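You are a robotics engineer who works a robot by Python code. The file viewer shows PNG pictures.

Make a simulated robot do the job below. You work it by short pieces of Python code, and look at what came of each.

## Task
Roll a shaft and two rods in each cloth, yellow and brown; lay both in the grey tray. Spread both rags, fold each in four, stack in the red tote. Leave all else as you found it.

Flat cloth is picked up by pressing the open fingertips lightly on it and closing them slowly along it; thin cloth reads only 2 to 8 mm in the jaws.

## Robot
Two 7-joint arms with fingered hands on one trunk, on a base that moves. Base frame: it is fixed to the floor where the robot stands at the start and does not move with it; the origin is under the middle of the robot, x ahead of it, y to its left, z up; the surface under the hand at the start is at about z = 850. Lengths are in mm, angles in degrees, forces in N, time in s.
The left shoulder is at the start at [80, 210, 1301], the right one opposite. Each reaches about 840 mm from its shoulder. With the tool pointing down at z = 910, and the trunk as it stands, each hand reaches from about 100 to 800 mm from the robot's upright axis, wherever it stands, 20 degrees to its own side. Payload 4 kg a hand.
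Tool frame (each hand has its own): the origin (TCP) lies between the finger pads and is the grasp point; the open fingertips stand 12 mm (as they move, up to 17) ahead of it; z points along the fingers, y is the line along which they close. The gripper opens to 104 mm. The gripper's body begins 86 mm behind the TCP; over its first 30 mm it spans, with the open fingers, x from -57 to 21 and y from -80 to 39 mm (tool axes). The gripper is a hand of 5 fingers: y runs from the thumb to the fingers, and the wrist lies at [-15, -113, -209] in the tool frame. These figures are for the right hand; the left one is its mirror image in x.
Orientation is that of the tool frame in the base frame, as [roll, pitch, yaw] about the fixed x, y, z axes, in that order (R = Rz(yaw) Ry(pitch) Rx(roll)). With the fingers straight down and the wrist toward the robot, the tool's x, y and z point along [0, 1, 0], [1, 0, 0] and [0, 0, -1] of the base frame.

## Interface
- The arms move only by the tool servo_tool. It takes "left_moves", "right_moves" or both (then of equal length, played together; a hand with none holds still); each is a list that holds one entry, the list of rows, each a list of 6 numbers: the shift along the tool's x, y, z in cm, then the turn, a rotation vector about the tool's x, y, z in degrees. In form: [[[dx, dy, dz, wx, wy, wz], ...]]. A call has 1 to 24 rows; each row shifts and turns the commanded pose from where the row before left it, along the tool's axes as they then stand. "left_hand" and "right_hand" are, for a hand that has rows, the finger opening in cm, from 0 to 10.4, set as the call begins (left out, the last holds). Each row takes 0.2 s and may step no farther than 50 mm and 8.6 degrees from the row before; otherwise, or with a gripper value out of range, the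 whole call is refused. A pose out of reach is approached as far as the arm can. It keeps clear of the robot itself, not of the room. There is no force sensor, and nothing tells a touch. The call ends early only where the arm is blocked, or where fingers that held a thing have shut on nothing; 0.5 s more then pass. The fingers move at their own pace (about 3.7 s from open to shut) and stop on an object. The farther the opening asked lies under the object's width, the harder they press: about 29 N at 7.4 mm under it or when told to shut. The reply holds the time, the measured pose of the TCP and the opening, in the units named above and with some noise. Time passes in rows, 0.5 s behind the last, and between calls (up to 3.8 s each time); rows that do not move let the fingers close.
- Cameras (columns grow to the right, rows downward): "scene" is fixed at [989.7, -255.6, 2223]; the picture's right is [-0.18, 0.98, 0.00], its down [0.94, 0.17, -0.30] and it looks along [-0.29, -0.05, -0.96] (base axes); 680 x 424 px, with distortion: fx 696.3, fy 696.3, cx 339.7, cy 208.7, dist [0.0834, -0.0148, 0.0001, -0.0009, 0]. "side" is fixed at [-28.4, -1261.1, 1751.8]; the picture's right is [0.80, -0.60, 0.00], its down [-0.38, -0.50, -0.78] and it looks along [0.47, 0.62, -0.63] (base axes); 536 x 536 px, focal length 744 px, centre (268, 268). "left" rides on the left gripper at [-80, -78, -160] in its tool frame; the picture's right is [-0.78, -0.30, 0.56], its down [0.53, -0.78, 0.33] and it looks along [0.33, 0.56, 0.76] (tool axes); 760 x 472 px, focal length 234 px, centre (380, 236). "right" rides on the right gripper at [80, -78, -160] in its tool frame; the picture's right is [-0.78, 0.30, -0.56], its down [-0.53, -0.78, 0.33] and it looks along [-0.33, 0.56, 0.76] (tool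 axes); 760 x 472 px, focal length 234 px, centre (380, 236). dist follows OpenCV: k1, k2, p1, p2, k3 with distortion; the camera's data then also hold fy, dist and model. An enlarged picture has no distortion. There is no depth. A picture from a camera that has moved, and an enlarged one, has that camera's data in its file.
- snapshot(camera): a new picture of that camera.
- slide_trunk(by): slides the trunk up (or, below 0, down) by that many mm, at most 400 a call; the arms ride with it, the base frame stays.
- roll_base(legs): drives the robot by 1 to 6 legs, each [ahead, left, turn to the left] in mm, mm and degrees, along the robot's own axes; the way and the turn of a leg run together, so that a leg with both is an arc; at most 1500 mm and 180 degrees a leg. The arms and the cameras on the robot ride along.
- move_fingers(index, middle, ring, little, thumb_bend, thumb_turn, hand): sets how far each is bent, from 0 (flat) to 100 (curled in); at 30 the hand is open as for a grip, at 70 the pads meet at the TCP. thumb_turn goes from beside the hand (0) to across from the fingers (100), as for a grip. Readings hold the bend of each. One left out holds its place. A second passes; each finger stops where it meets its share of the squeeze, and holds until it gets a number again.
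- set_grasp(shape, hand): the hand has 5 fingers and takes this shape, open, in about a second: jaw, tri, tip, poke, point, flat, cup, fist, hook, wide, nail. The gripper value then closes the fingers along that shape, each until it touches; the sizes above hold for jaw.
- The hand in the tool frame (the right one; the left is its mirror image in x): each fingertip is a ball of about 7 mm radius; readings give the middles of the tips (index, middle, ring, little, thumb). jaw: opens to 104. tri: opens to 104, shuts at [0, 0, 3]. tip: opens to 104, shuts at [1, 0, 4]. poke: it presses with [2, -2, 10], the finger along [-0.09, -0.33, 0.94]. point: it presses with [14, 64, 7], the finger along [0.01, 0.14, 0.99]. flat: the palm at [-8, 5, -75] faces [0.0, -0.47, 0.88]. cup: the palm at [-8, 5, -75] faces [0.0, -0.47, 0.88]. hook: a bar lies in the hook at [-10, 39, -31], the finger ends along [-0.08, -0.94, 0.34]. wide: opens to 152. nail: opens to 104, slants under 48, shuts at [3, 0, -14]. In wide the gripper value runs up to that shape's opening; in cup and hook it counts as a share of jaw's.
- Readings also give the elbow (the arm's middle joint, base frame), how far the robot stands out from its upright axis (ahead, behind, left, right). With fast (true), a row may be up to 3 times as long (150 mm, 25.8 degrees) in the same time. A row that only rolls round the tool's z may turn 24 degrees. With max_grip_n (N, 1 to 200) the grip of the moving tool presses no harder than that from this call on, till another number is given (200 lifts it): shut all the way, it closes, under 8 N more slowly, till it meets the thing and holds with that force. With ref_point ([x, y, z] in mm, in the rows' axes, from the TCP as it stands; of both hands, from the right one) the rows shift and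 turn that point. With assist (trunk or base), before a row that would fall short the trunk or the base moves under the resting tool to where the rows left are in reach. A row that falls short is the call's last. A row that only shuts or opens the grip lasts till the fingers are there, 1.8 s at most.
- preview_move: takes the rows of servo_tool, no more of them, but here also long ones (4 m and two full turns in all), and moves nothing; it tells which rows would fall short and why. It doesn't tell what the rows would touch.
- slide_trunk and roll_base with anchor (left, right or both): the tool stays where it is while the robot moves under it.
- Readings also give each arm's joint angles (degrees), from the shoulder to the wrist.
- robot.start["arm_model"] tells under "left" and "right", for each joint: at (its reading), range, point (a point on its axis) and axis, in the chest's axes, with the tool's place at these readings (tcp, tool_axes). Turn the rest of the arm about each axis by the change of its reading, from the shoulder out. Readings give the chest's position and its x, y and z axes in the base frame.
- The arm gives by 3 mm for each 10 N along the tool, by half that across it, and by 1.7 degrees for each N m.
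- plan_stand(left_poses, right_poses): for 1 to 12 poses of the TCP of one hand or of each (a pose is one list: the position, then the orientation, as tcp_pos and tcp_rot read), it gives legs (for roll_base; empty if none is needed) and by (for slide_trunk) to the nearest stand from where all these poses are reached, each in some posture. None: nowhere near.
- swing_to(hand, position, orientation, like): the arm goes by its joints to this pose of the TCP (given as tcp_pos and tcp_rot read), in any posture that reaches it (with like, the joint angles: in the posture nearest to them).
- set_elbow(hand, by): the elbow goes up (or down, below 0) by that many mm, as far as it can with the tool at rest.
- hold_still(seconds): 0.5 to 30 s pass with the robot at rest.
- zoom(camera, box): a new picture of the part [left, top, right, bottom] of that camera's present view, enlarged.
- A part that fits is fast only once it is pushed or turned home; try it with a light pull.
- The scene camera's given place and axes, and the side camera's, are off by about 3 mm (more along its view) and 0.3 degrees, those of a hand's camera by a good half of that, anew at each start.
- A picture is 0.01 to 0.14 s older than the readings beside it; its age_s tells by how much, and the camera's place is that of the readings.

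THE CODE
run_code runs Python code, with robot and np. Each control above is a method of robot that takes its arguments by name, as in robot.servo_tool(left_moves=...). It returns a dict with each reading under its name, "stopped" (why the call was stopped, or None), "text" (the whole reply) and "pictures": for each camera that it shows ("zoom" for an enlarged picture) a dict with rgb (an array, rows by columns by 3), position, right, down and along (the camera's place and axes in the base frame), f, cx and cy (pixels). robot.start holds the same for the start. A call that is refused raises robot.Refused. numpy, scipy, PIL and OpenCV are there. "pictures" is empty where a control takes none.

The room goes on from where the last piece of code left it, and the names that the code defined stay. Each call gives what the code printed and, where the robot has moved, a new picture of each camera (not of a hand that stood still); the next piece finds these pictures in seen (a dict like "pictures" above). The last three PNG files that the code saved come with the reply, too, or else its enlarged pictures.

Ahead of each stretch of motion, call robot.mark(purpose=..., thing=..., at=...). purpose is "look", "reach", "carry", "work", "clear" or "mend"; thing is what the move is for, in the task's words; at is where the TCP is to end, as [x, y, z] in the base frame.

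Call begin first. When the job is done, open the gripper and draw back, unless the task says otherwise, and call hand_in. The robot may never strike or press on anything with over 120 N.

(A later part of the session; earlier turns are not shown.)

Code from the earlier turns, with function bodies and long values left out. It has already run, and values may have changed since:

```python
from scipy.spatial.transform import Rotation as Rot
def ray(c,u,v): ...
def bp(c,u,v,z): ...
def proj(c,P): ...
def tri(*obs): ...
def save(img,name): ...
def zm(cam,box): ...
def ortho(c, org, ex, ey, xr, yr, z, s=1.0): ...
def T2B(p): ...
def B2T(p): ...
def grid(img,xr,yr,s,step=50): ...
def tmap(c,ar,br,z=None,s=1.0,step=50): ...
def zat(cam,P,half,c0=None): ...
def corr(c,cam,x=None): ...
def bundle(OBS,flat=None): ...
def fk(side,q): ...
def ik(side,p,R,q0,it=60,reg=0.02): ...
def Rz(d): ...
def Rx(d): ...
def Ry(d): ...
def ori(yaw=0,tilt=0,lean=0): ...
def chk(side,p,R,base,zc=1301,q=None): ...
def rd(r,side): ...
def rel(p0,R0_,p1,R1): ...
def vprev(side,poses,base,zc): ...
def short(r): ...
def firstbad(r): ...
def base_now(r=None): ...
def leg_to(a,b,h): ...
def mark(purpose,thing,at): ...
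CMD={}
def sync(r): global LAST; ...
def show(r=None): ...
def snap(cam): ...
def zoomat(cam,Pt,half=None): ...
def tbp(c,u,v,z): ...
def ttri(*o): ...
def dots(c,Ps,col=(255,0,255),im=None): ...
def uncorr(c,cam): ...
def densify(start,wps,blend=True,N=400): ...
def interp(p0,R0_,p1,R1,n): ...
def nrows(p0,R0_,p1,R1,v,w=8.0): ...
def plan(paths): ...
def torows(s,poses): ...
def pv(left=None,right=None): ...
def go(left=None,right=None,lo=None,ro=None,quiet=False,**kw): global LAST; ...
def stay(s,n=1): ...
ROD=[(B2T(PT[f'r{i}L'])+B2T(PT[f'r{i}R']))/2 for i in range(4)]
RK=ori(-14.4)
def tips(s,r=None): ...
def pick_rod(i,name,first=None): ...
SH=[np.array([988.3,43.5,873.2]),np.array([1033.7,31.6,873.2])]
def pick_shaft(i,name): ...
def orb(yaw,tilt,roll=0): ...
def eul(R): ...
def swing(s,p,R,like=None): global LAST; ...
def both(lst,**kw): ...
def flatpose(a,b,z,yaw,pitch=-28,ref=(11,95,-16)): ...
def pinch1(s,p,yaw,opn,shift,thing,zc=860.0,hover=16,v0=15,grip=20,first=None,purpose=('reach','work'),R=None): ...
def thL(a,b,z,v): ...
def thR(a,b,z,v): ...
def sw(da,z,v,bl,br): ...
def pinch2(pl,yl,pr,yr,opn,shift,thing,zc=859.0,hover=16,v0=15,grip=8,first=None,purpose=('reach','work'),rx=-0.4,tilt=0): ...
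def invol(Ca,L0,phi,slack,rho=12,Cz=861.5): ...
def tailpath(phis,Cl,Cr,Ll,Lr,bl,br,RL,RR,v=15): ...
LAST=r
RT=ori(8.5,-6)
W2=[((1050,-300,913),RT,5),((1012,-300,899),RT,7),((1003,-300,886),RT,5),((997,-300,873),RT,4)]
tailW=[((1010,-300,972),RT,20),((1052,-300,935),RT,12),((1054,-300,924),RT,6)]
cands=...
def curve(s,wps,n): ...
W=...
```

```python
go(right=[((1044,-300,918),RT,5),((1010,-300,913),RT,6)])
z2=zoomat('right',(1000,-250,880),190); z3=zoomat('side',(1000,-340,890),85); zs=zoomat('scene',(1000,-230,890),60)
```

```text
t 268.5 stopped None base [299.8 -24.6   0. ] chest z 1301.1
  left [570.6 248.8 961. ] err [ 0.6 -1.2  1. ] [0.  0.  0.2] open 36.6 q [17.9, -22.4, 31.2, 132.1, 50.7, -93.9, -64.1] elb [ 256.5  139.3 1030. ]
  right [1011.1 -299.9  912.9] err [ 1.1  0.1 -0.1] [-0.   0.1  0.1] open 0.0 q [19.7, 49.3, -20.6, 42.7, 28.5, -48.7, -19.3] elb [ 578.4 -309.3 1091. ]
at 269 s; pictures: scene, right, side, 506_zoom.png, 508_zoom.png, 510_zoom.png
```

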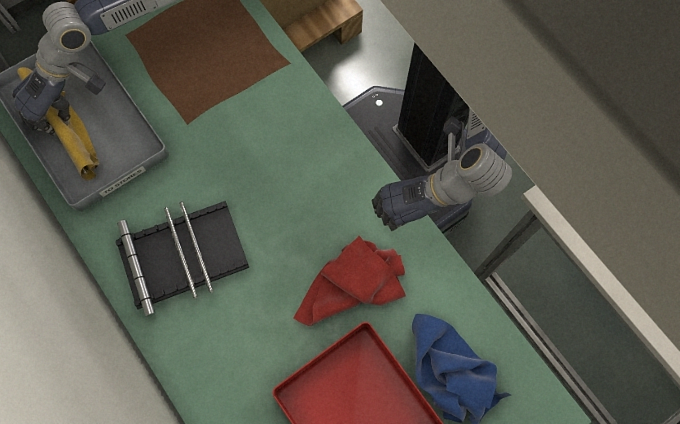

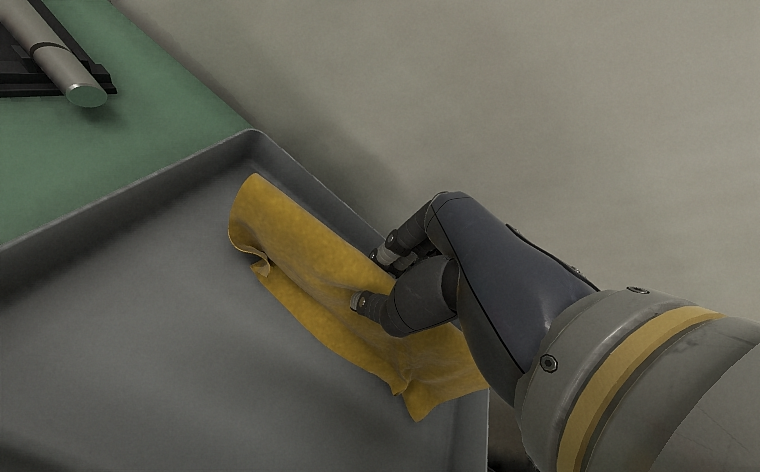

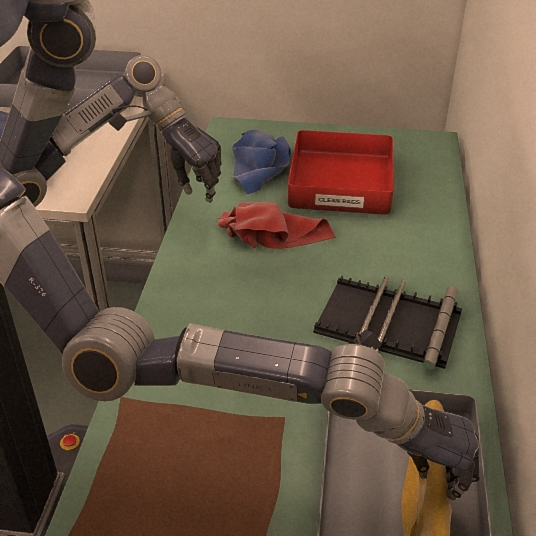

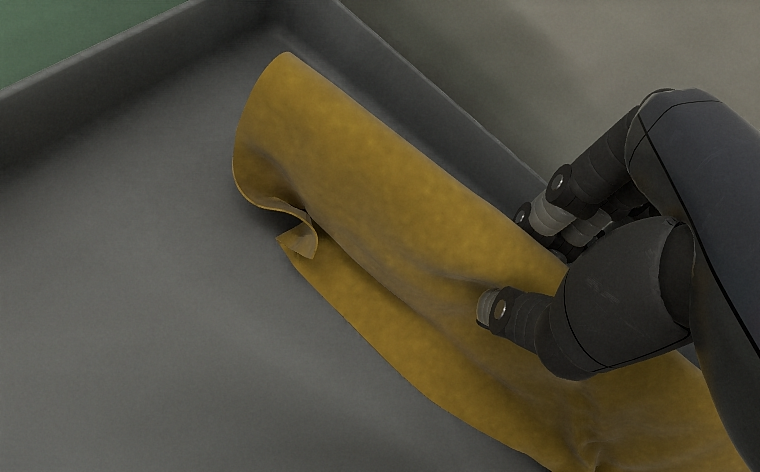

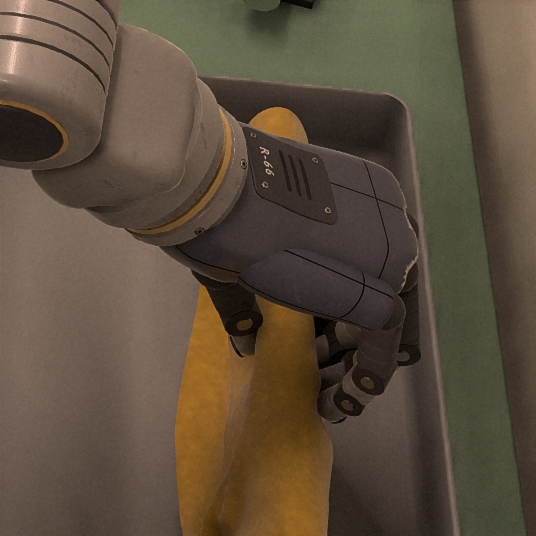

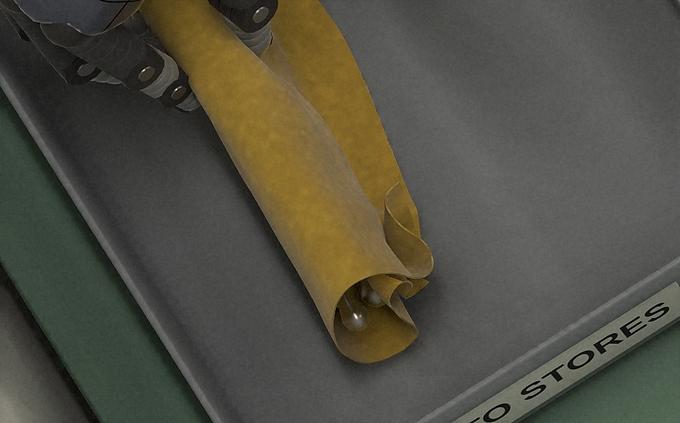

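```python
mark('carry','yellow roll to the grey tray',(905,-300,876))
RT2=ori(9,-6)
W=[((985,-300,930),RT2,10),((915,-300,931),RT2,12),((882,-300,931),RT2,6)]
if pv(right=W): go(right=W)
z2=zoomat('right',(880,-250,890),190); z3=zoomat('side',(870,-330,900),85); zs=zoomat('scene',(880,-230,890),60)
```

```text
preview: every row is in reach
t 273.2 stopped None base [299.8 -24.6   0. ] chest z 1300.7
  left [570.3 248.9 961. ] err [ 0.3 -1.1  1. ] [0.  0.  0.2] open 36.6 q [17.8, -22.2, 31.2, 132.1, 50.6, -94.0, -64.0] elb [ 257.2  140.  1030. ]
  right [ 883.  -299.3  931.7] err [1.  0.7 0.7] [0.1 0.  0.1] open 0.0 q [32.5, 26.1, -23.4, 83.0, 23.3, -65.6, -18.1] elb [ 471.  -299.3 1023. ]
at 273 s; pictures: scene, right, side, 515_zoom.png, 517_zoom.png, 519_zoom.png
```

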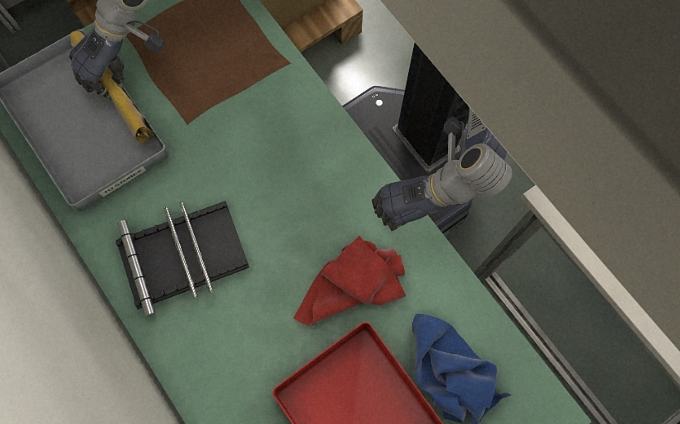

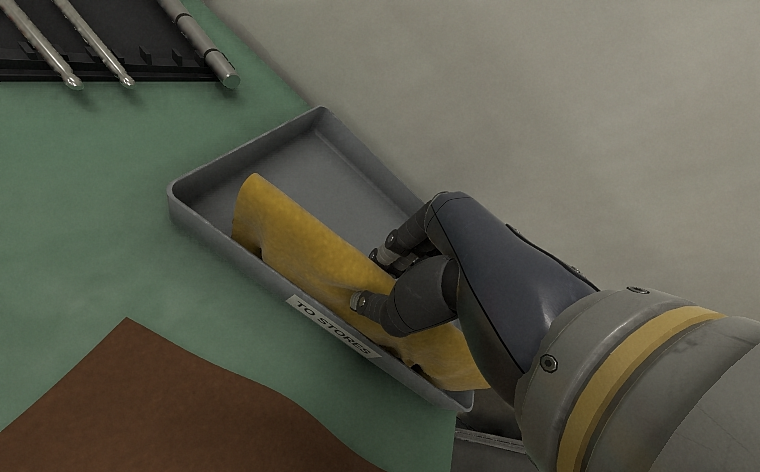

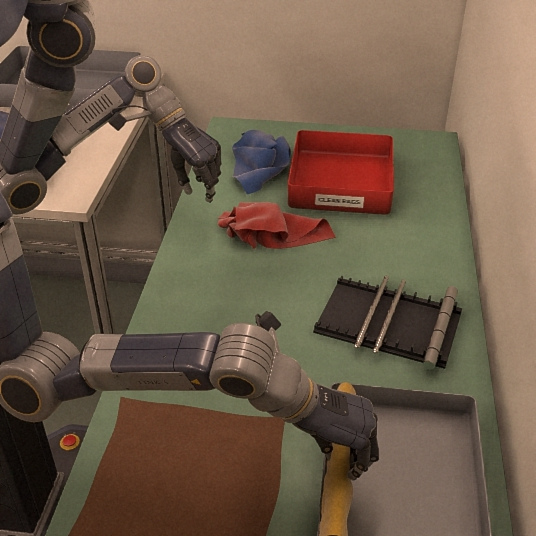

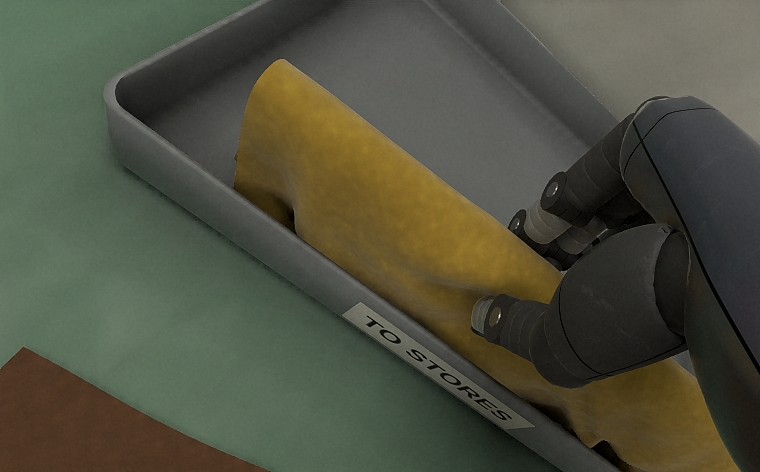

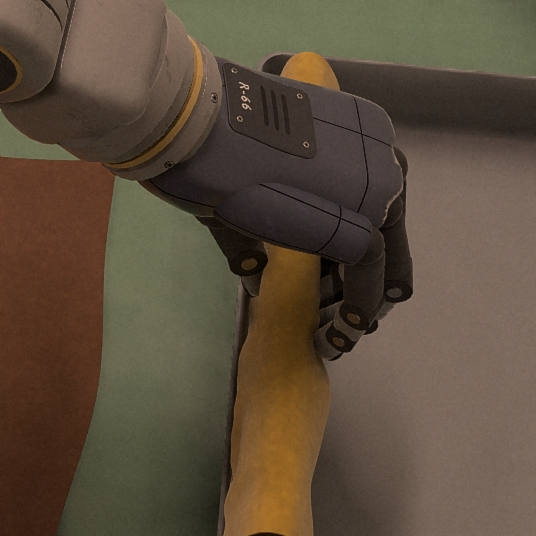

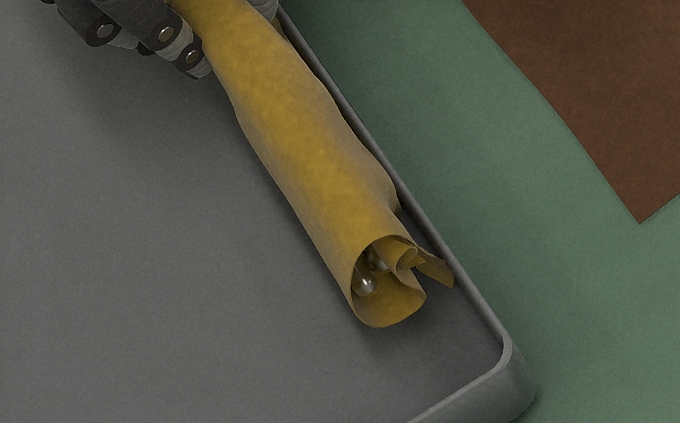

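```python
RT3=ori(9,0)
W=[((881,-300,912),ori(9,-3),5),((893,-300,903),RT3,5),((901,-300,889),RT3,5),((904,-300,880),RT3,4)]
go(right=W); print(LAST['right_fingertips'])
z2=zoomat('right',(890,-250,870),190); z3=zoomat('side',(890,-330,880),85); zs=zoomat('scene',(890,-230,870),60)
```

```text
t 276.5 stopped None base [299.8 -24.6   0. ] chest z 1300.8
  left [570.3 249.  961. ] err [ 0.3 -1.   1. ] [0.  0.  0.2] open 36.6 q [17.8, -22.2, 31.2, 132.1, 50.6, -94.0, -64.0] elb [ 257.2  140.  1030. ]
  right [ 905.5 -298.8  881.1] err [1.5 1.2 1.1] [ 0.1 -0.2  0.2] open 0.0 q [28.3, 31.6, -23.9, 67.7, 22.8, -61.0, -17.3] elb [ 498.5 -304.7 1036. ]
[[5.5, 7.4, 6.0], [-9.7, 1.2, 4.4], [-27.3, 4.3, -1.1], [-43.0, 3.1, -11.6], [2.1, -20.0, 3.7]]
at 277 s; pictures: scene, right, side, 523_zoom.png, 525_zoom.png, 527_zoom.png
```

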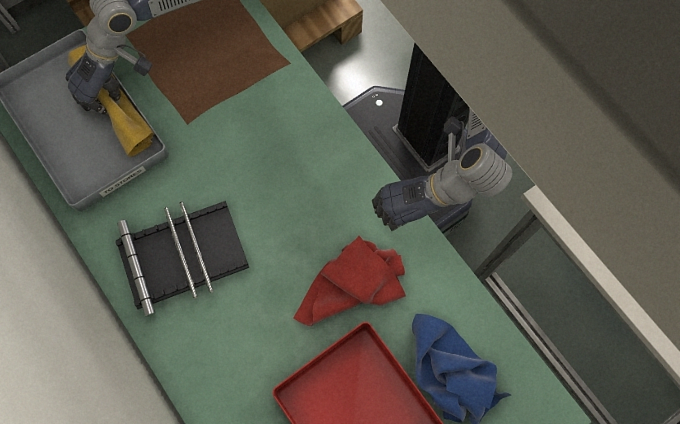

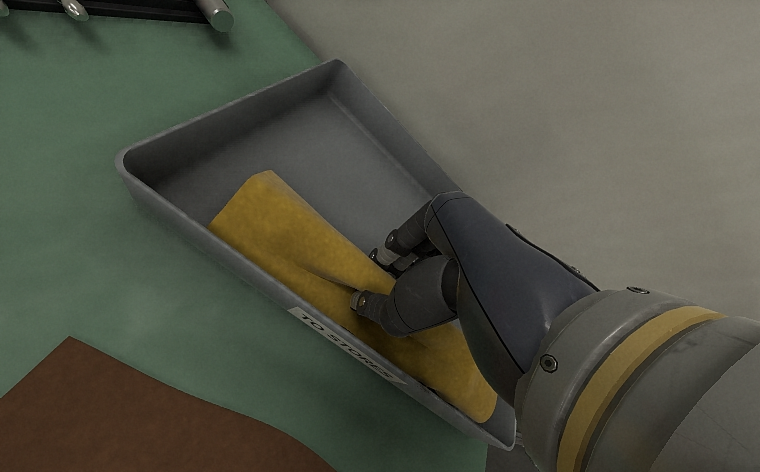

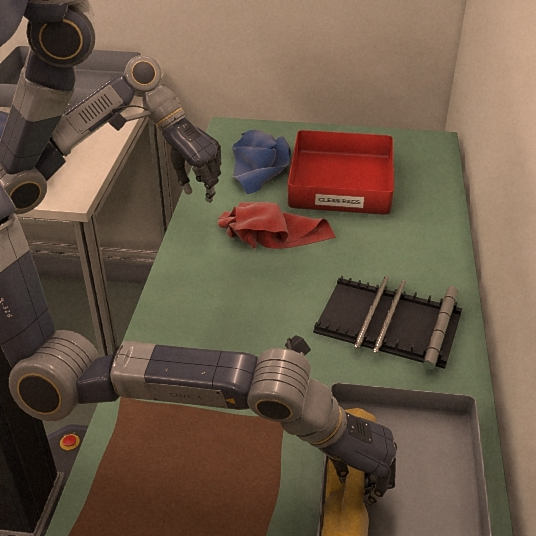

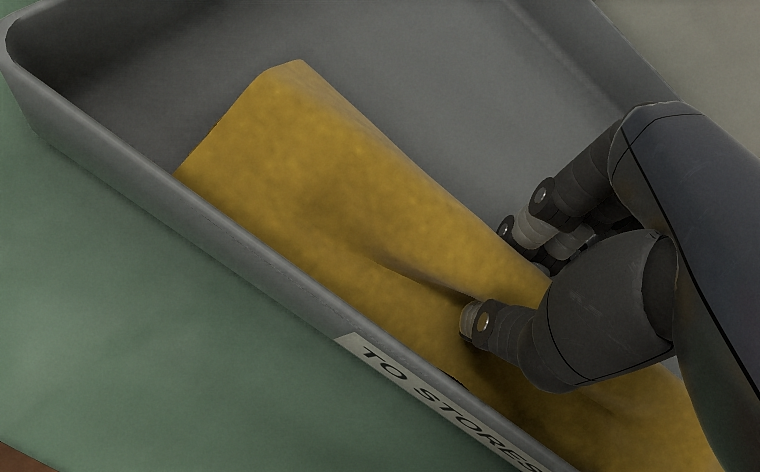

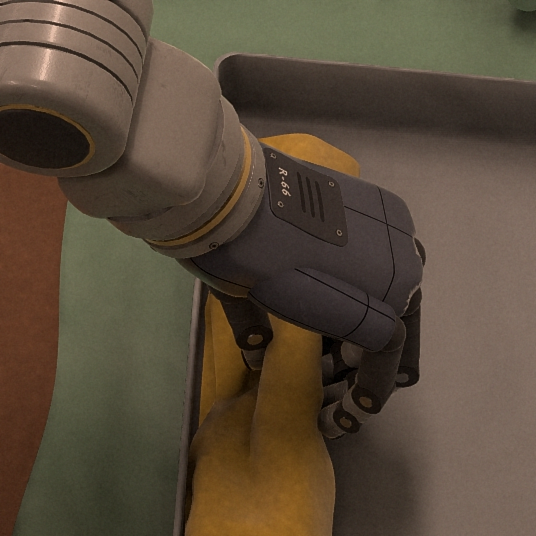

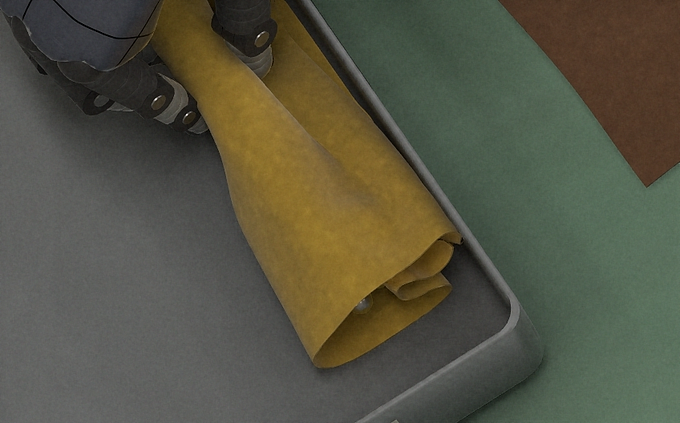

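```python
mark('mend','yellow roll, too loose, back to the table',(650,30,876))
go(right=[((912,-300,900),RT3,7),((925,-300,945),RT3,12)],quiet=True)
RB=ori(8,0)
W=curve('right',[((925,-300,990),RB),((760,-290,985),RB),((640,-200,965),RB),((610,25,955),RB),((606,28,928),RB)],24)
W2=[((622,28,912),RB,7),((648,28,892),RB,7),((660,28,878),RB,5)]
if pv(right=W): go(right=W)
print(LAST['right_fingertips'])
z1=zoomat('left',(605,50,900),130); z3=zoomat('side',(605,-20,900),75); zs=zoomat('scene',(605,15,900),105)
```

```text
preview: every row is in reach
t 285.6 stopped None base [299.8 -24.6   0. ] chest z 1301.3
  left [570.1 250.  960.7] err [0.1 0.  0.7] [0.  0.  0.2] open 36.6 q [17.7, -22.1, 31.1, 131.9, 50.4, -93.8, -63.9] elb [ 257.2  140.  1030. ]
  right [608.1  28.6 928.5] err [2.1 0.6 0.5] [0.2 0.2 0.1] open 0.0 q [40.6, -11.1, -95.5, 111.6, -35.8, -83.7, 39.0] elb [ 322.4 -209.6 1007. ]
[[5.5, 7.4, 6.0], [-9.7, 1.2, 4.4], [-27.3, 4.3, -1.1], [-43.0, 3.1, -11.6], [3.9, -19.5, 3.7]]
at 286 s; pictures: scene, right, side, 533_zoom.png, 535_zoom.png, 537_zoom.png
```

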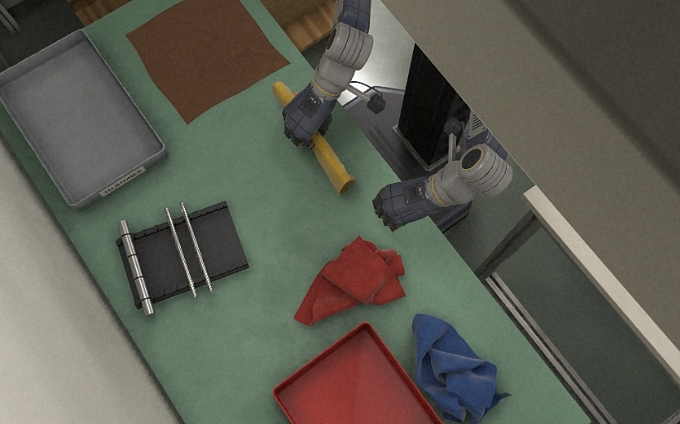

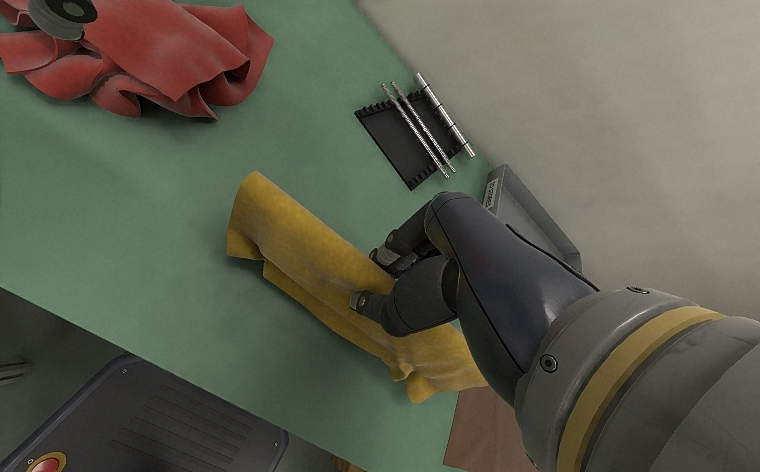

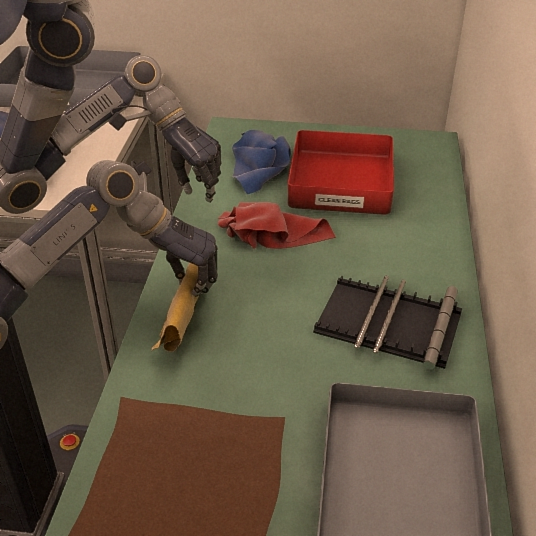

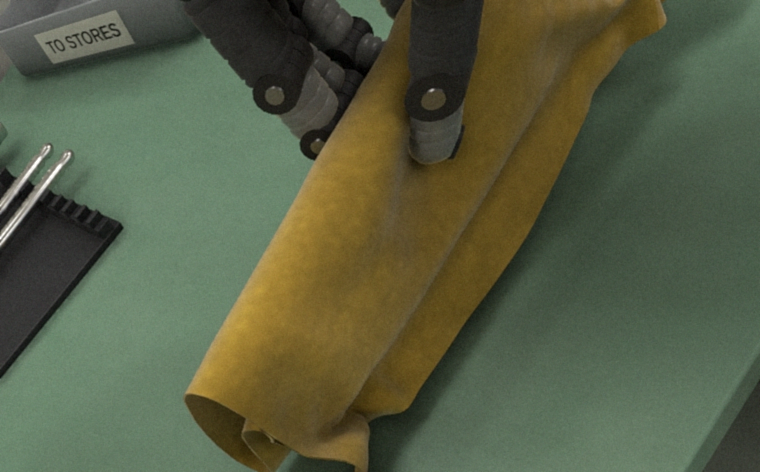

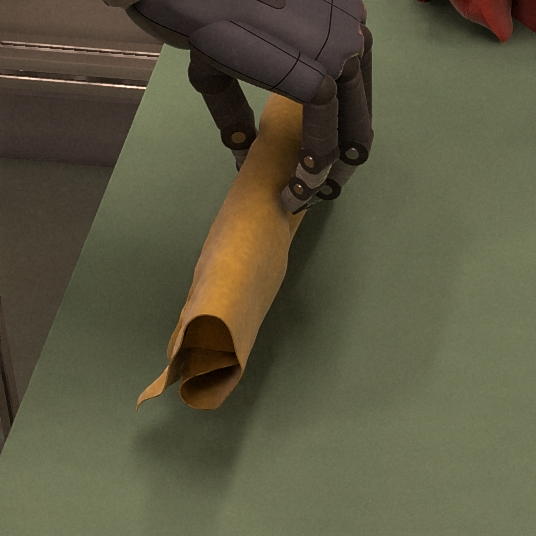

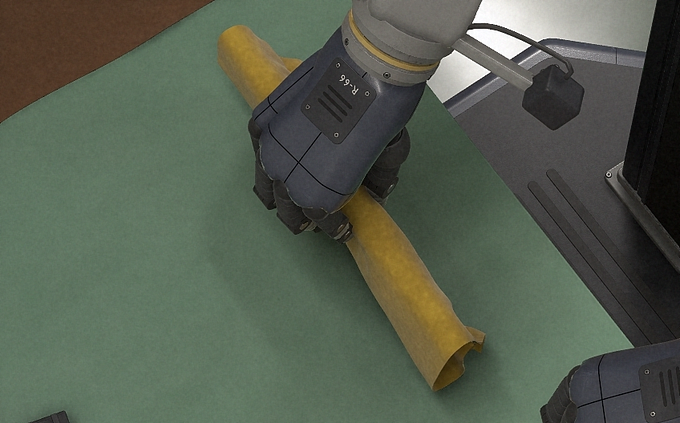

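```python
show()
```

```text
t 285.6 stopped None base [299.8 -24.6   0. ] chest z 1301.3
  left [570.1 250.  960.7] err [0.1 0.  0.7] [0.  0.  0.2] open 36.6 q [17.7, -22.1, 31.1, 131.9, 50.4, -93.8, -63.9] elb [ 257.2  140.  1030. ]
  right [608.1  28.6 928.5] err [2.1 0.6 0.5] [0.2 0.2 0.1] open 0.0 q [40.6, -11.1, -95.5, 111.6, -35.8, -83.7, 39.0] elb [ 322.4 -209.6 1007. ]
at 286 s; pictures: none, as the robot has not moved
```

```python
cs=snap('scene'); cd=snap('side')
save(tmap(cs,(480,1120),(-520,700),None,1.0,50),'map.png')
z=zoomat('side',(606,28,900),60); save(z['rgb'],'side.png')
save(snap('left')['rgb'],'left.png')
print(W2)
```

```text
[((622, 28, 912), array([[-0.1,  1. ,  0. ],
       [ 1. ,  0.1,  0. ],
       [ 0. ,  0. , -1. ]]), 7), ((648, 28, 892), array([[-0.1,  1. ,  0. ],
       [ 1. ,  0.1,  0. ],
       [ 0. ,  0. , -1. ]]), 7), ((660, 28, 878), array([[-0.1,  1. ,  0. ],
       [ 1. ,  0.1,  0. ],
       [ 0. ,  0. , -1. ]]), 5)]
at 286 s; pictures: map.png, side.png, left.png
```

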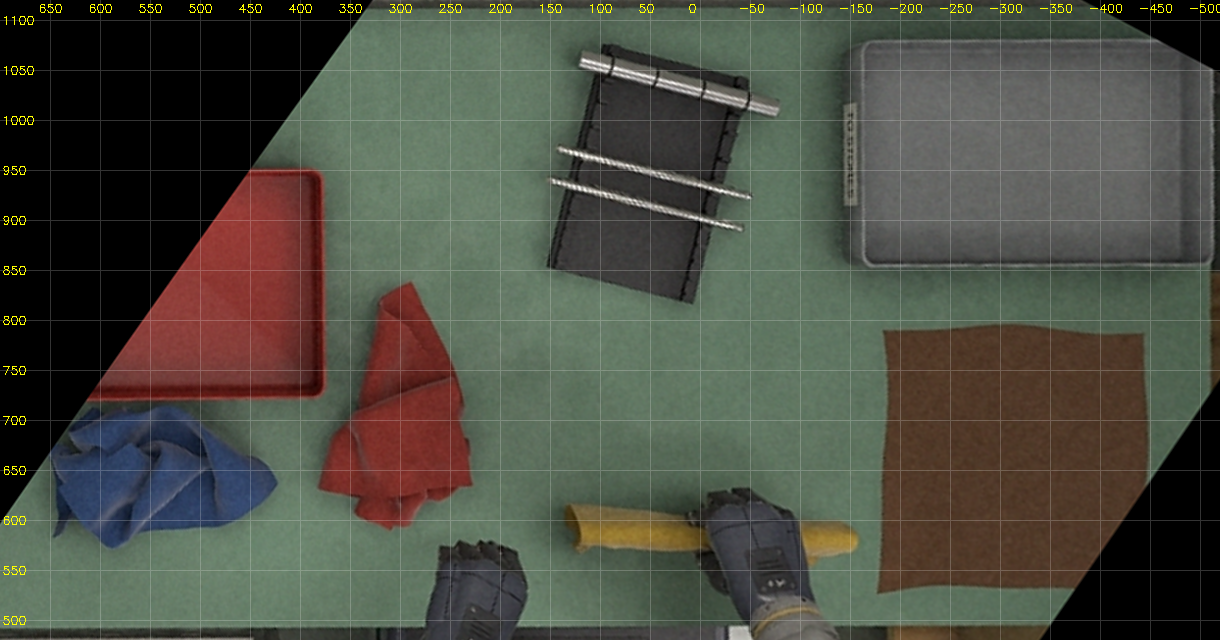

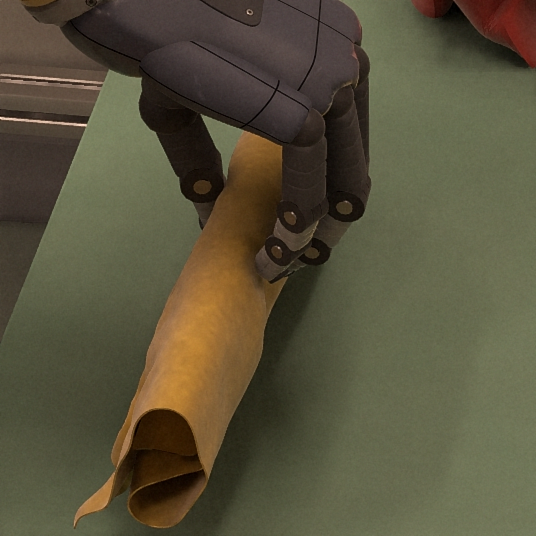

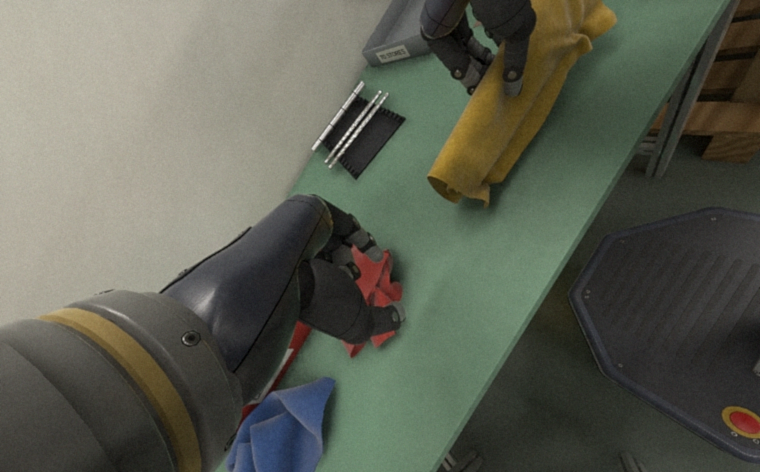

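```python
mark('mend','yellow roll',W2[-1][0])
assert pv(right=W2)
go(right=W2)
z=zoomat('side',(655,0,870),60); save(z['rgb'],'side.png')
save(snap('left')['rgb'],'left.png')
```

```text
preview: every row is in reach
t 289.0 stopped None base [299.8 -24.6   0. ] chest z 1301.3
  left [570.1 250.2 960.6] err [0.1 0.2 0.6] [0.  0.  0.2] open 36.6 q [17.7, -22.1, 31.0, 131.9, 50.4, -93.8, -63.9] elb [ 257.2  140.  1030. ]
  right [662.5  28.2 879.3] err [2.5 0.2 1.3] [0.2 0.2 0.1] open 0.0 q [57.3, -14.4, -98.5, 99.8, -33.3, -69.7, 32.0] elb [ 322.1 -180.6 1010. ]
at 290 s; pictures: scene, right, side, side.png, left.png
```

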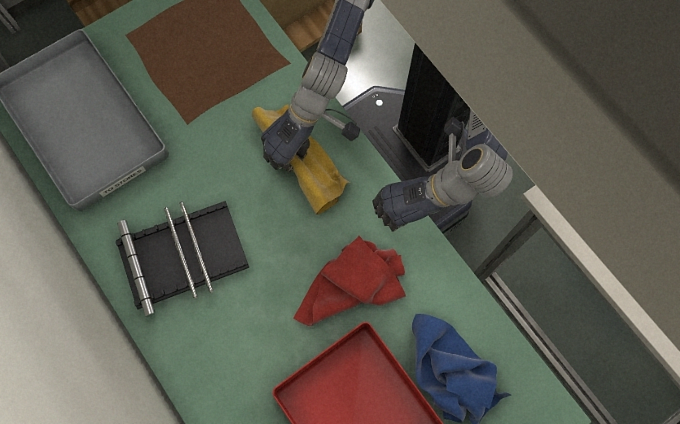

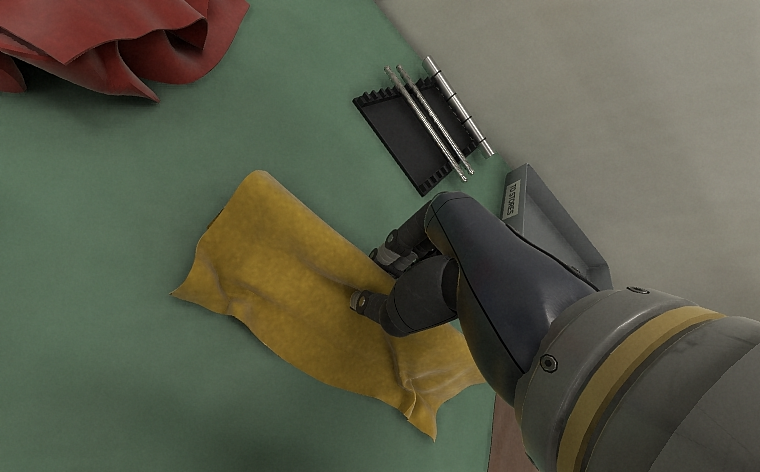

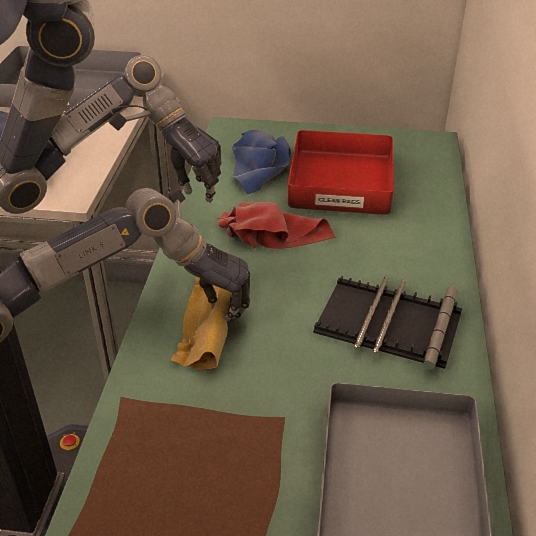

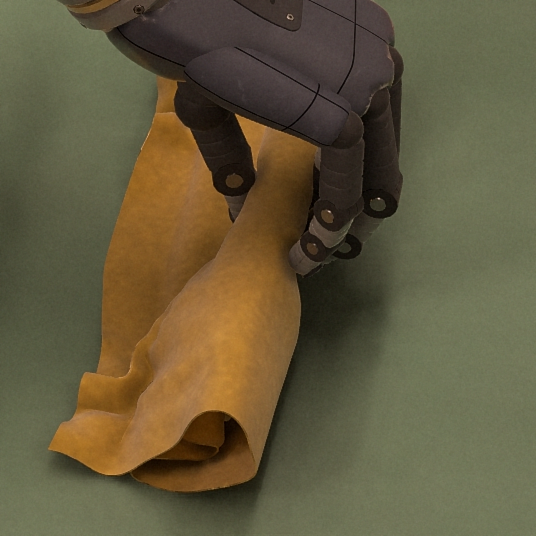

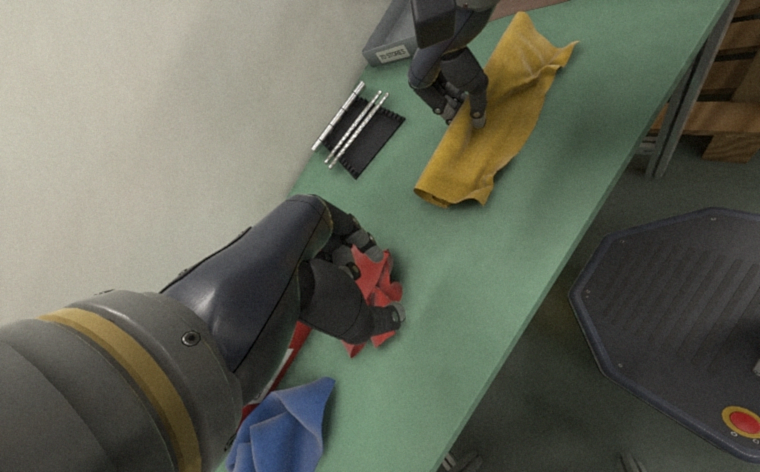

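```python
mark('mend','yellow roll',(668,28,866))
go(right=[((668,28,866),RB,4)],quiet=True)
mark('clear','yellow roll',(668,28,930))
go(right=stay('right',1),ro=40,quiet=True)
print(LAST['right_opening'],tips('right'))
go(right=[((668,28,885),RB,7),((664,10,935),RB,18)])
z=zoomat('side',(655,0,870),60); save(z['rgb'],'side.png')
save(snap('left')['rgb'],'left.png')
save(tmap(snap('scene'),(520,800),(-150,200),None,2.5,25),'map.png')
```

```text
42.6 [[696.7  37.4 864.4]
 [699.9  21.3 864. ]
 [701.3   3.9 867.8]
 [704.3  -9.  880.5]
 [641.4  22.4 865.4]]
t 294.7 stopped None base [299.8 -24.6   0. ] chest z 1301.0
  left [569.8 250.  960.8] err [-0.2  0.   0.8] [0.  0.  0.2] open 36.6 q [17.7, -22.1, 31.1, 132.0, 50.4, -93.9, -63.9] elb [ 257.2  140.  1030. ]
  right [665.9  10.4 935.2] err [1.9 0.4 0.2] [ 0. -0. -0.] open 40.2 q [63.7, -18.9, -101.8, 109.0, -34.0, -77.3, 22.0] elb [ 318.9 -155.8 1016. ]
at 295 s; pictures: scene, right, side, side.png, left.png, map.png
```

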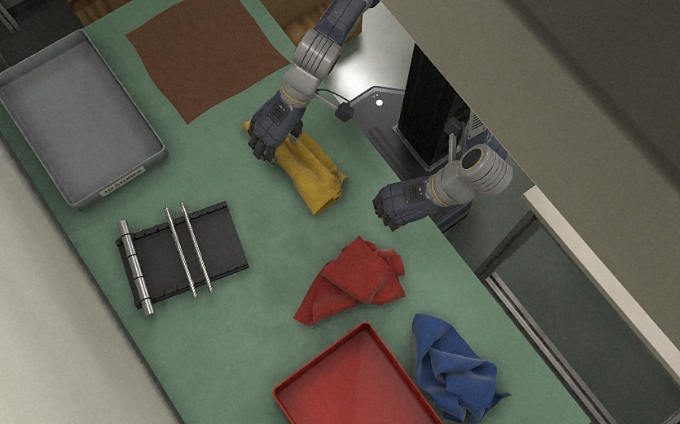

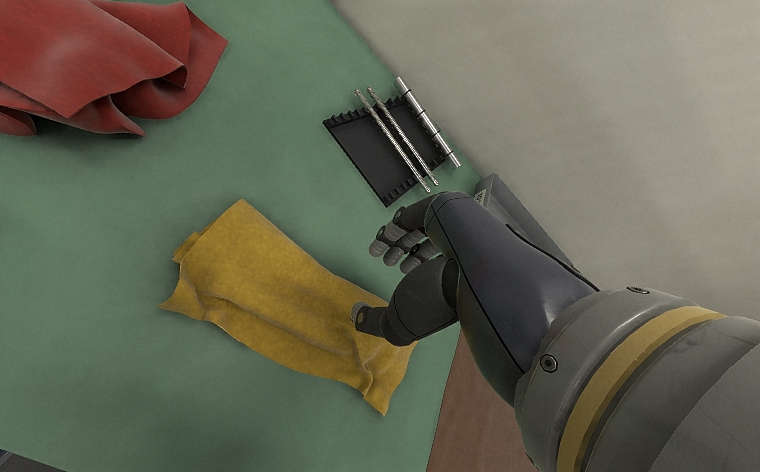

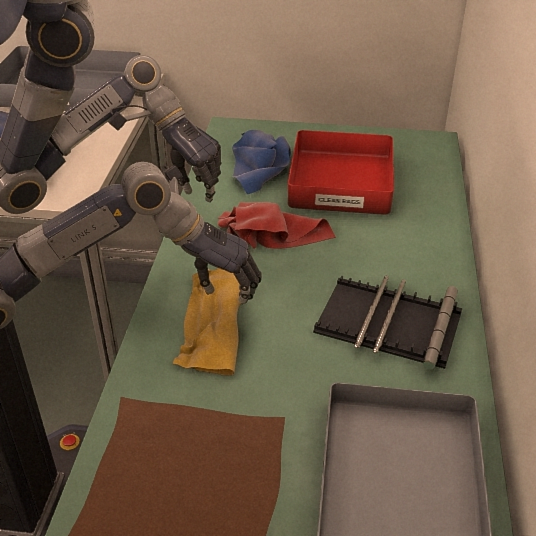

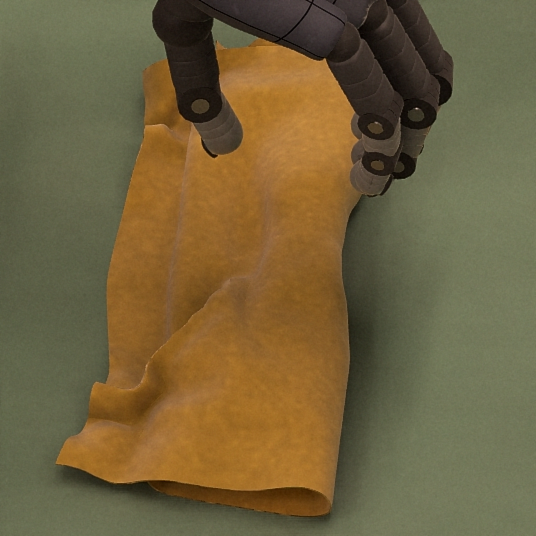

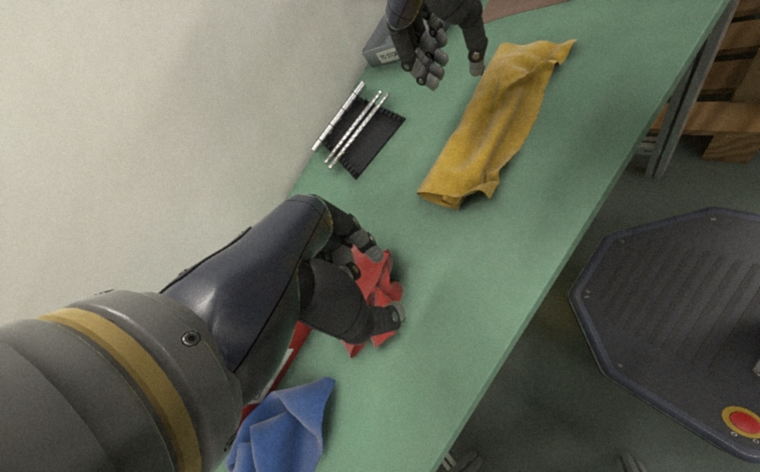

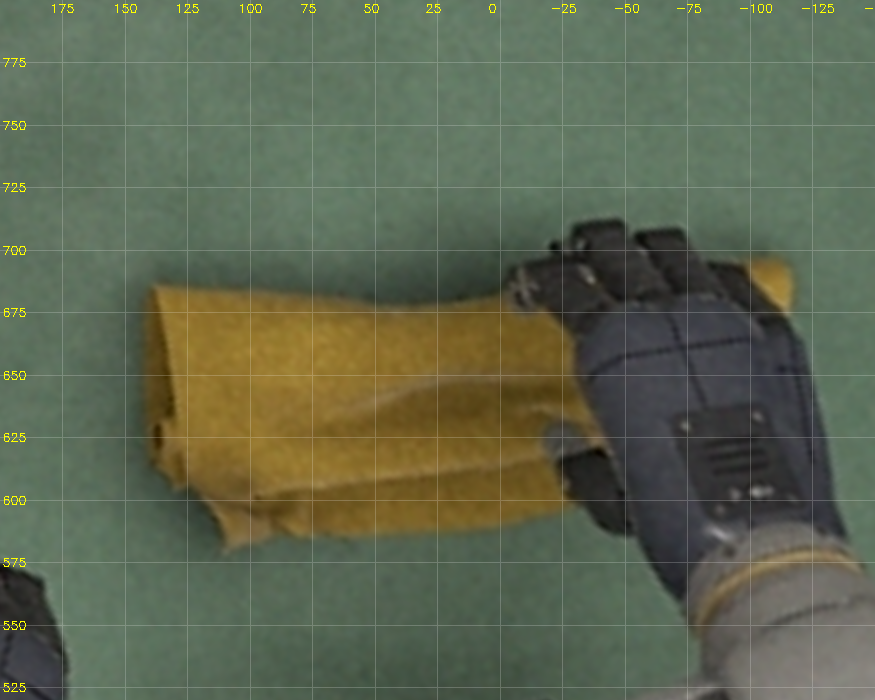

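```python
ql=np.array(LAST['left_joint angles']); qr=np.array(LAST['right_joint angles'])
for base in [(300,-190,0),(300,-195,-8),(290,-200,0)]:
    print(base)
    q=ql
    for nm,p,R in [('rod2',ROD[2],RK),('pl0',(570,-307,862),ori(0,0)),('rod3',ROD[3],RK),('pl1',(596,-307,862),ori(0,0)),('sh',SH[1],RK),('pl2',(626,-307,862),ori(0,0)),('pinchL',(535,-205,860),orb(-80,0)),('flapL',(650,-205,865),orb(-80,10))]:
        q,e,P=chk('left',p,R,base,q=q); print('  ',nm,q.round(),round(e,1),P[3].round())
    q=qr
    for nm,p,R in [('pinchR',(535,-408,860),orb(80,0)),('flapR',(650,-408,865),orb(80,10))]:
        q,e,P=chk('right',p,R,base,q=q); print('  ',nm,q.round(),round(e,1),P[3].round())
cs=snap('scene'); cd=snap('side')
save(tmap(cs,(500,820),(-470,-150),None,2.5,25),'map.png')
save(tmap(cd,(500,820),(-470,-150),None,2.5,25),'map2.png')
```

```text
(300, -190, 0)
   rod2 [  4.  32.  13.  62.  13. -62. -34.] 0.0 [ 522.   26. 1037.]
   pl0 [-52.  11. -27.  90. -31. -92.  77.] 0.0 [ 409.   -3. 1003.]
   rod3 [  3.  39.  12.  53.  11. -58. -33.] 0.0 [ 551.   27. 1055.]
   pl1 [-54.  12. -21.  88. -31. -89.  73.] 0.0 [ 408.   -9. 1003.]
   sh [  5.  63.   9.  11.  11. -40. -32.] 0.0 [ 636.   39. 1148.]
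   pl2 [-54.  13. -15.  86. -31. -85.  68.] 0.0 [ 412.  -17. 1005.]
   pinchL [-49. -18.  10. 113.  28. -67. -44.] 0.0 [ 304.  102. 1021.]
   flapL [-39.  10.  22.  90.  31. -90. -57.] 0.0 [ 401.   -7. 1003.]
   pinchR [   4.  -18.   26.  112.   44. -105. -102.] 0.0 [ 269. -382. 1022.]
   flapR [  16.   10.    7.   89.   34. -113.  -90.] 0.0 [ 413. -406. 1003.]
(300, -195, -8)
   rod2 [  9.  28.  20.  69.  12. -66. -38.] 0.0 [ 533.   -1. 1028.]
   pl0 [-43.   6. -32.  95. -34. -94.  79.] 0.0 [ 424.   -1. 1001.]
   rod3 [  9.  34.  19.  61.  11. -62. -37.] 0.0 [ 560.    0. 1042.]
   pl1 [-47.   7. -23.  94. -33. -91.  75.] 0.0 [ 423.   -6. 1001.]
   sh [ 12.  53.  15.  30.   8. -50. -34.] 0.0 [ 634.   13. 1105.]
   pl2 [-49.   8. -14.  92. -33. -87.  70.] 0.0 [ 423.  -13. 1001.]
   pinchL [-55. -26.  16. 117.  28. -61. -37.] 0.0 [ 333.  135. 1041.]
   flapL [-49.   4.  40.  96.  32. -91. -57.] 0.0 [ 401.  -11. 1001.]
   pinchR [  22.  -12.    1.  109.   37. -108. -103.] 0.0 [ 277. -371. 1012.]
   flapR [  32.   16.  -28.   84.   44. -106.  -81.] 0.0 [ 394. -463. 1009.]
(290, -200, 0)
   rod2 [  5.  35.  14.  59.  13. -61. -36.] 0.0 [ 523.   19. 1044.]
   pl0 [-51.   9. -26.  91. -32. -90.  74.] 0.0 [ 393.   -6. 1002.]
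   rod3 [  4.  41.  13.  48.  11. -57. -35.] 0.0 [ 552.   20. 1063.]
   pl1 [-53.  10. -19.  90. -32. -87.  70.] 0.0 [ 394.  -13. 1002.]
   sh [  7.  70.  11.   3.  11. -34. -35.] 52.2 [ 642.   40. 1180.]
   pl2 [-53.  12. -14.  87. -31. -84.  66.] 0.0 [ 399.  -22. 1004.]
   pinchL [-49. -17.  13. 112.  30. -69. -47.] 0.0 [ 294.   89. 1020.]
   flapL [-38.  12.  23.  89.  31. -91. -59.] 0.0 [ 397.  -21. 1004.]
   pinchR [  10.  -17.   19.  111.   42. -106. -101.] 0.0 [ 268. -384. 1019.]
   flapR [  21.   11.   -1.   88.   36. -111.  -87.] 0.0 [ 406. -424. 1004.]
at 295 s; pictures: map.png, map2.png
```

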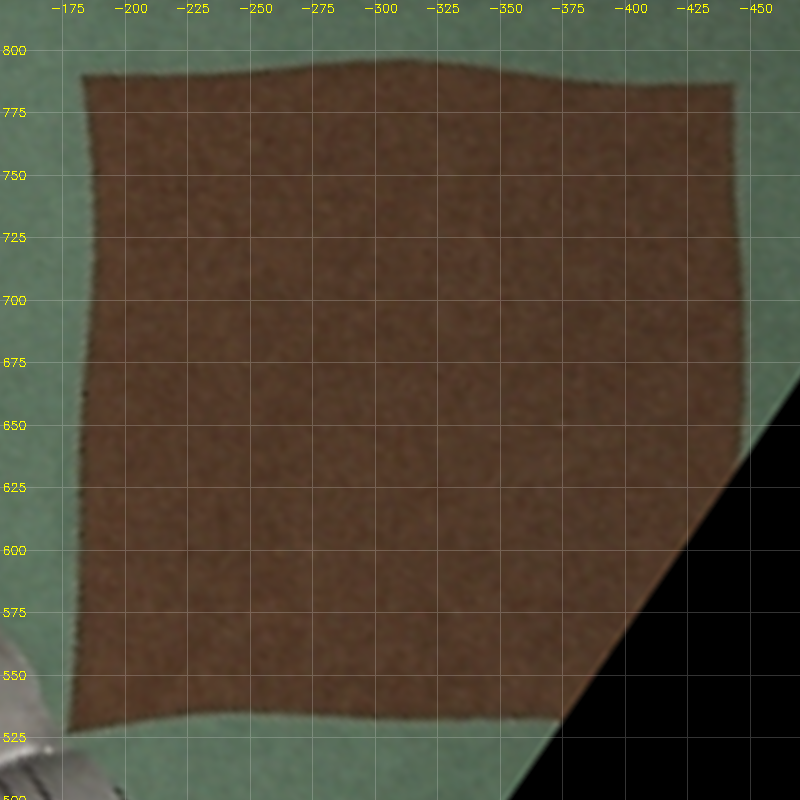

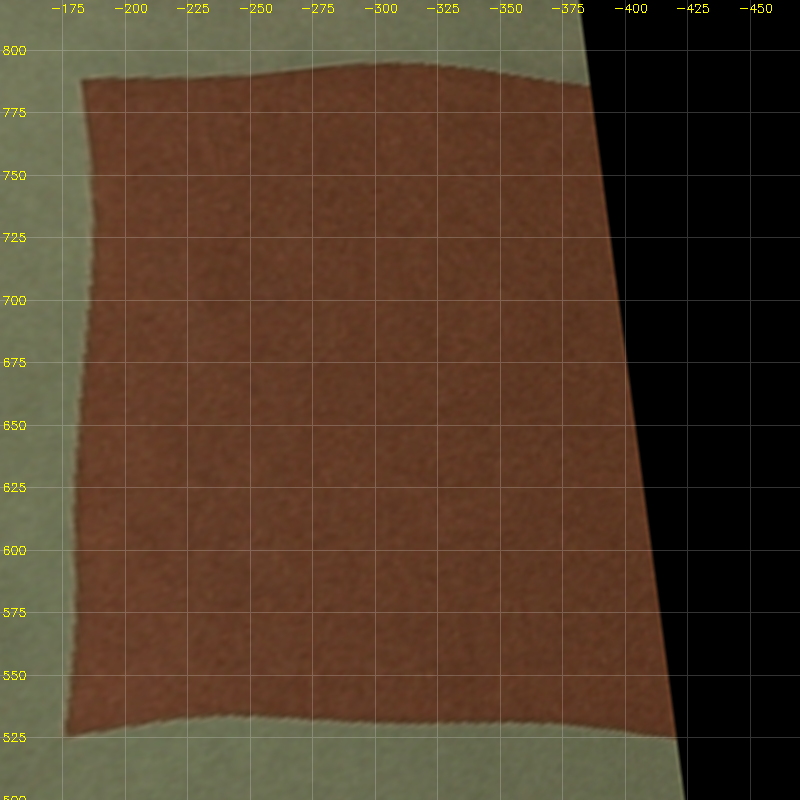

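```python
mark('reach','brown cloth',(560,-520,950))
r=robot.roll_base(legs=[leg_to(300,-192,-8)]); sync(r); show(r)
b=base_now()
q,e,P=chk('right',(555,-515,950),orb(68,0),b,q=np.array([22,-12,1,109,37,-108,-103.])); print(q.round(),e,P[3])
```

```text
t 296.7 stopped None base [ 295.4 -192.    -7.9] chest z 1301.0
  left [604.7  39.4 961.2] err [0. 0. 0.] [0. 0. 0.] open 36.6 q [17.7, -22.1, 31.1, 132.0, 50.4, -93.9, -63.9] elb [ 280.4  -24.4 1030. ]
  right [ 666.7 -211.6  935.2] err [0. 0. 0.] [0. 0. 0.] open 40.2 q [63.7, -18.8, -101.8, 109.1, -33.9, -77.3, 22.0] elb [ 299.5 -326.7 1016. ]
[  93.   15.  -58.  109.   57. -114.  -84.] 29.872965021659073 [ 314.9 -474.7 1009.4]
at 297 s; pictures: scene, right, left, side
```

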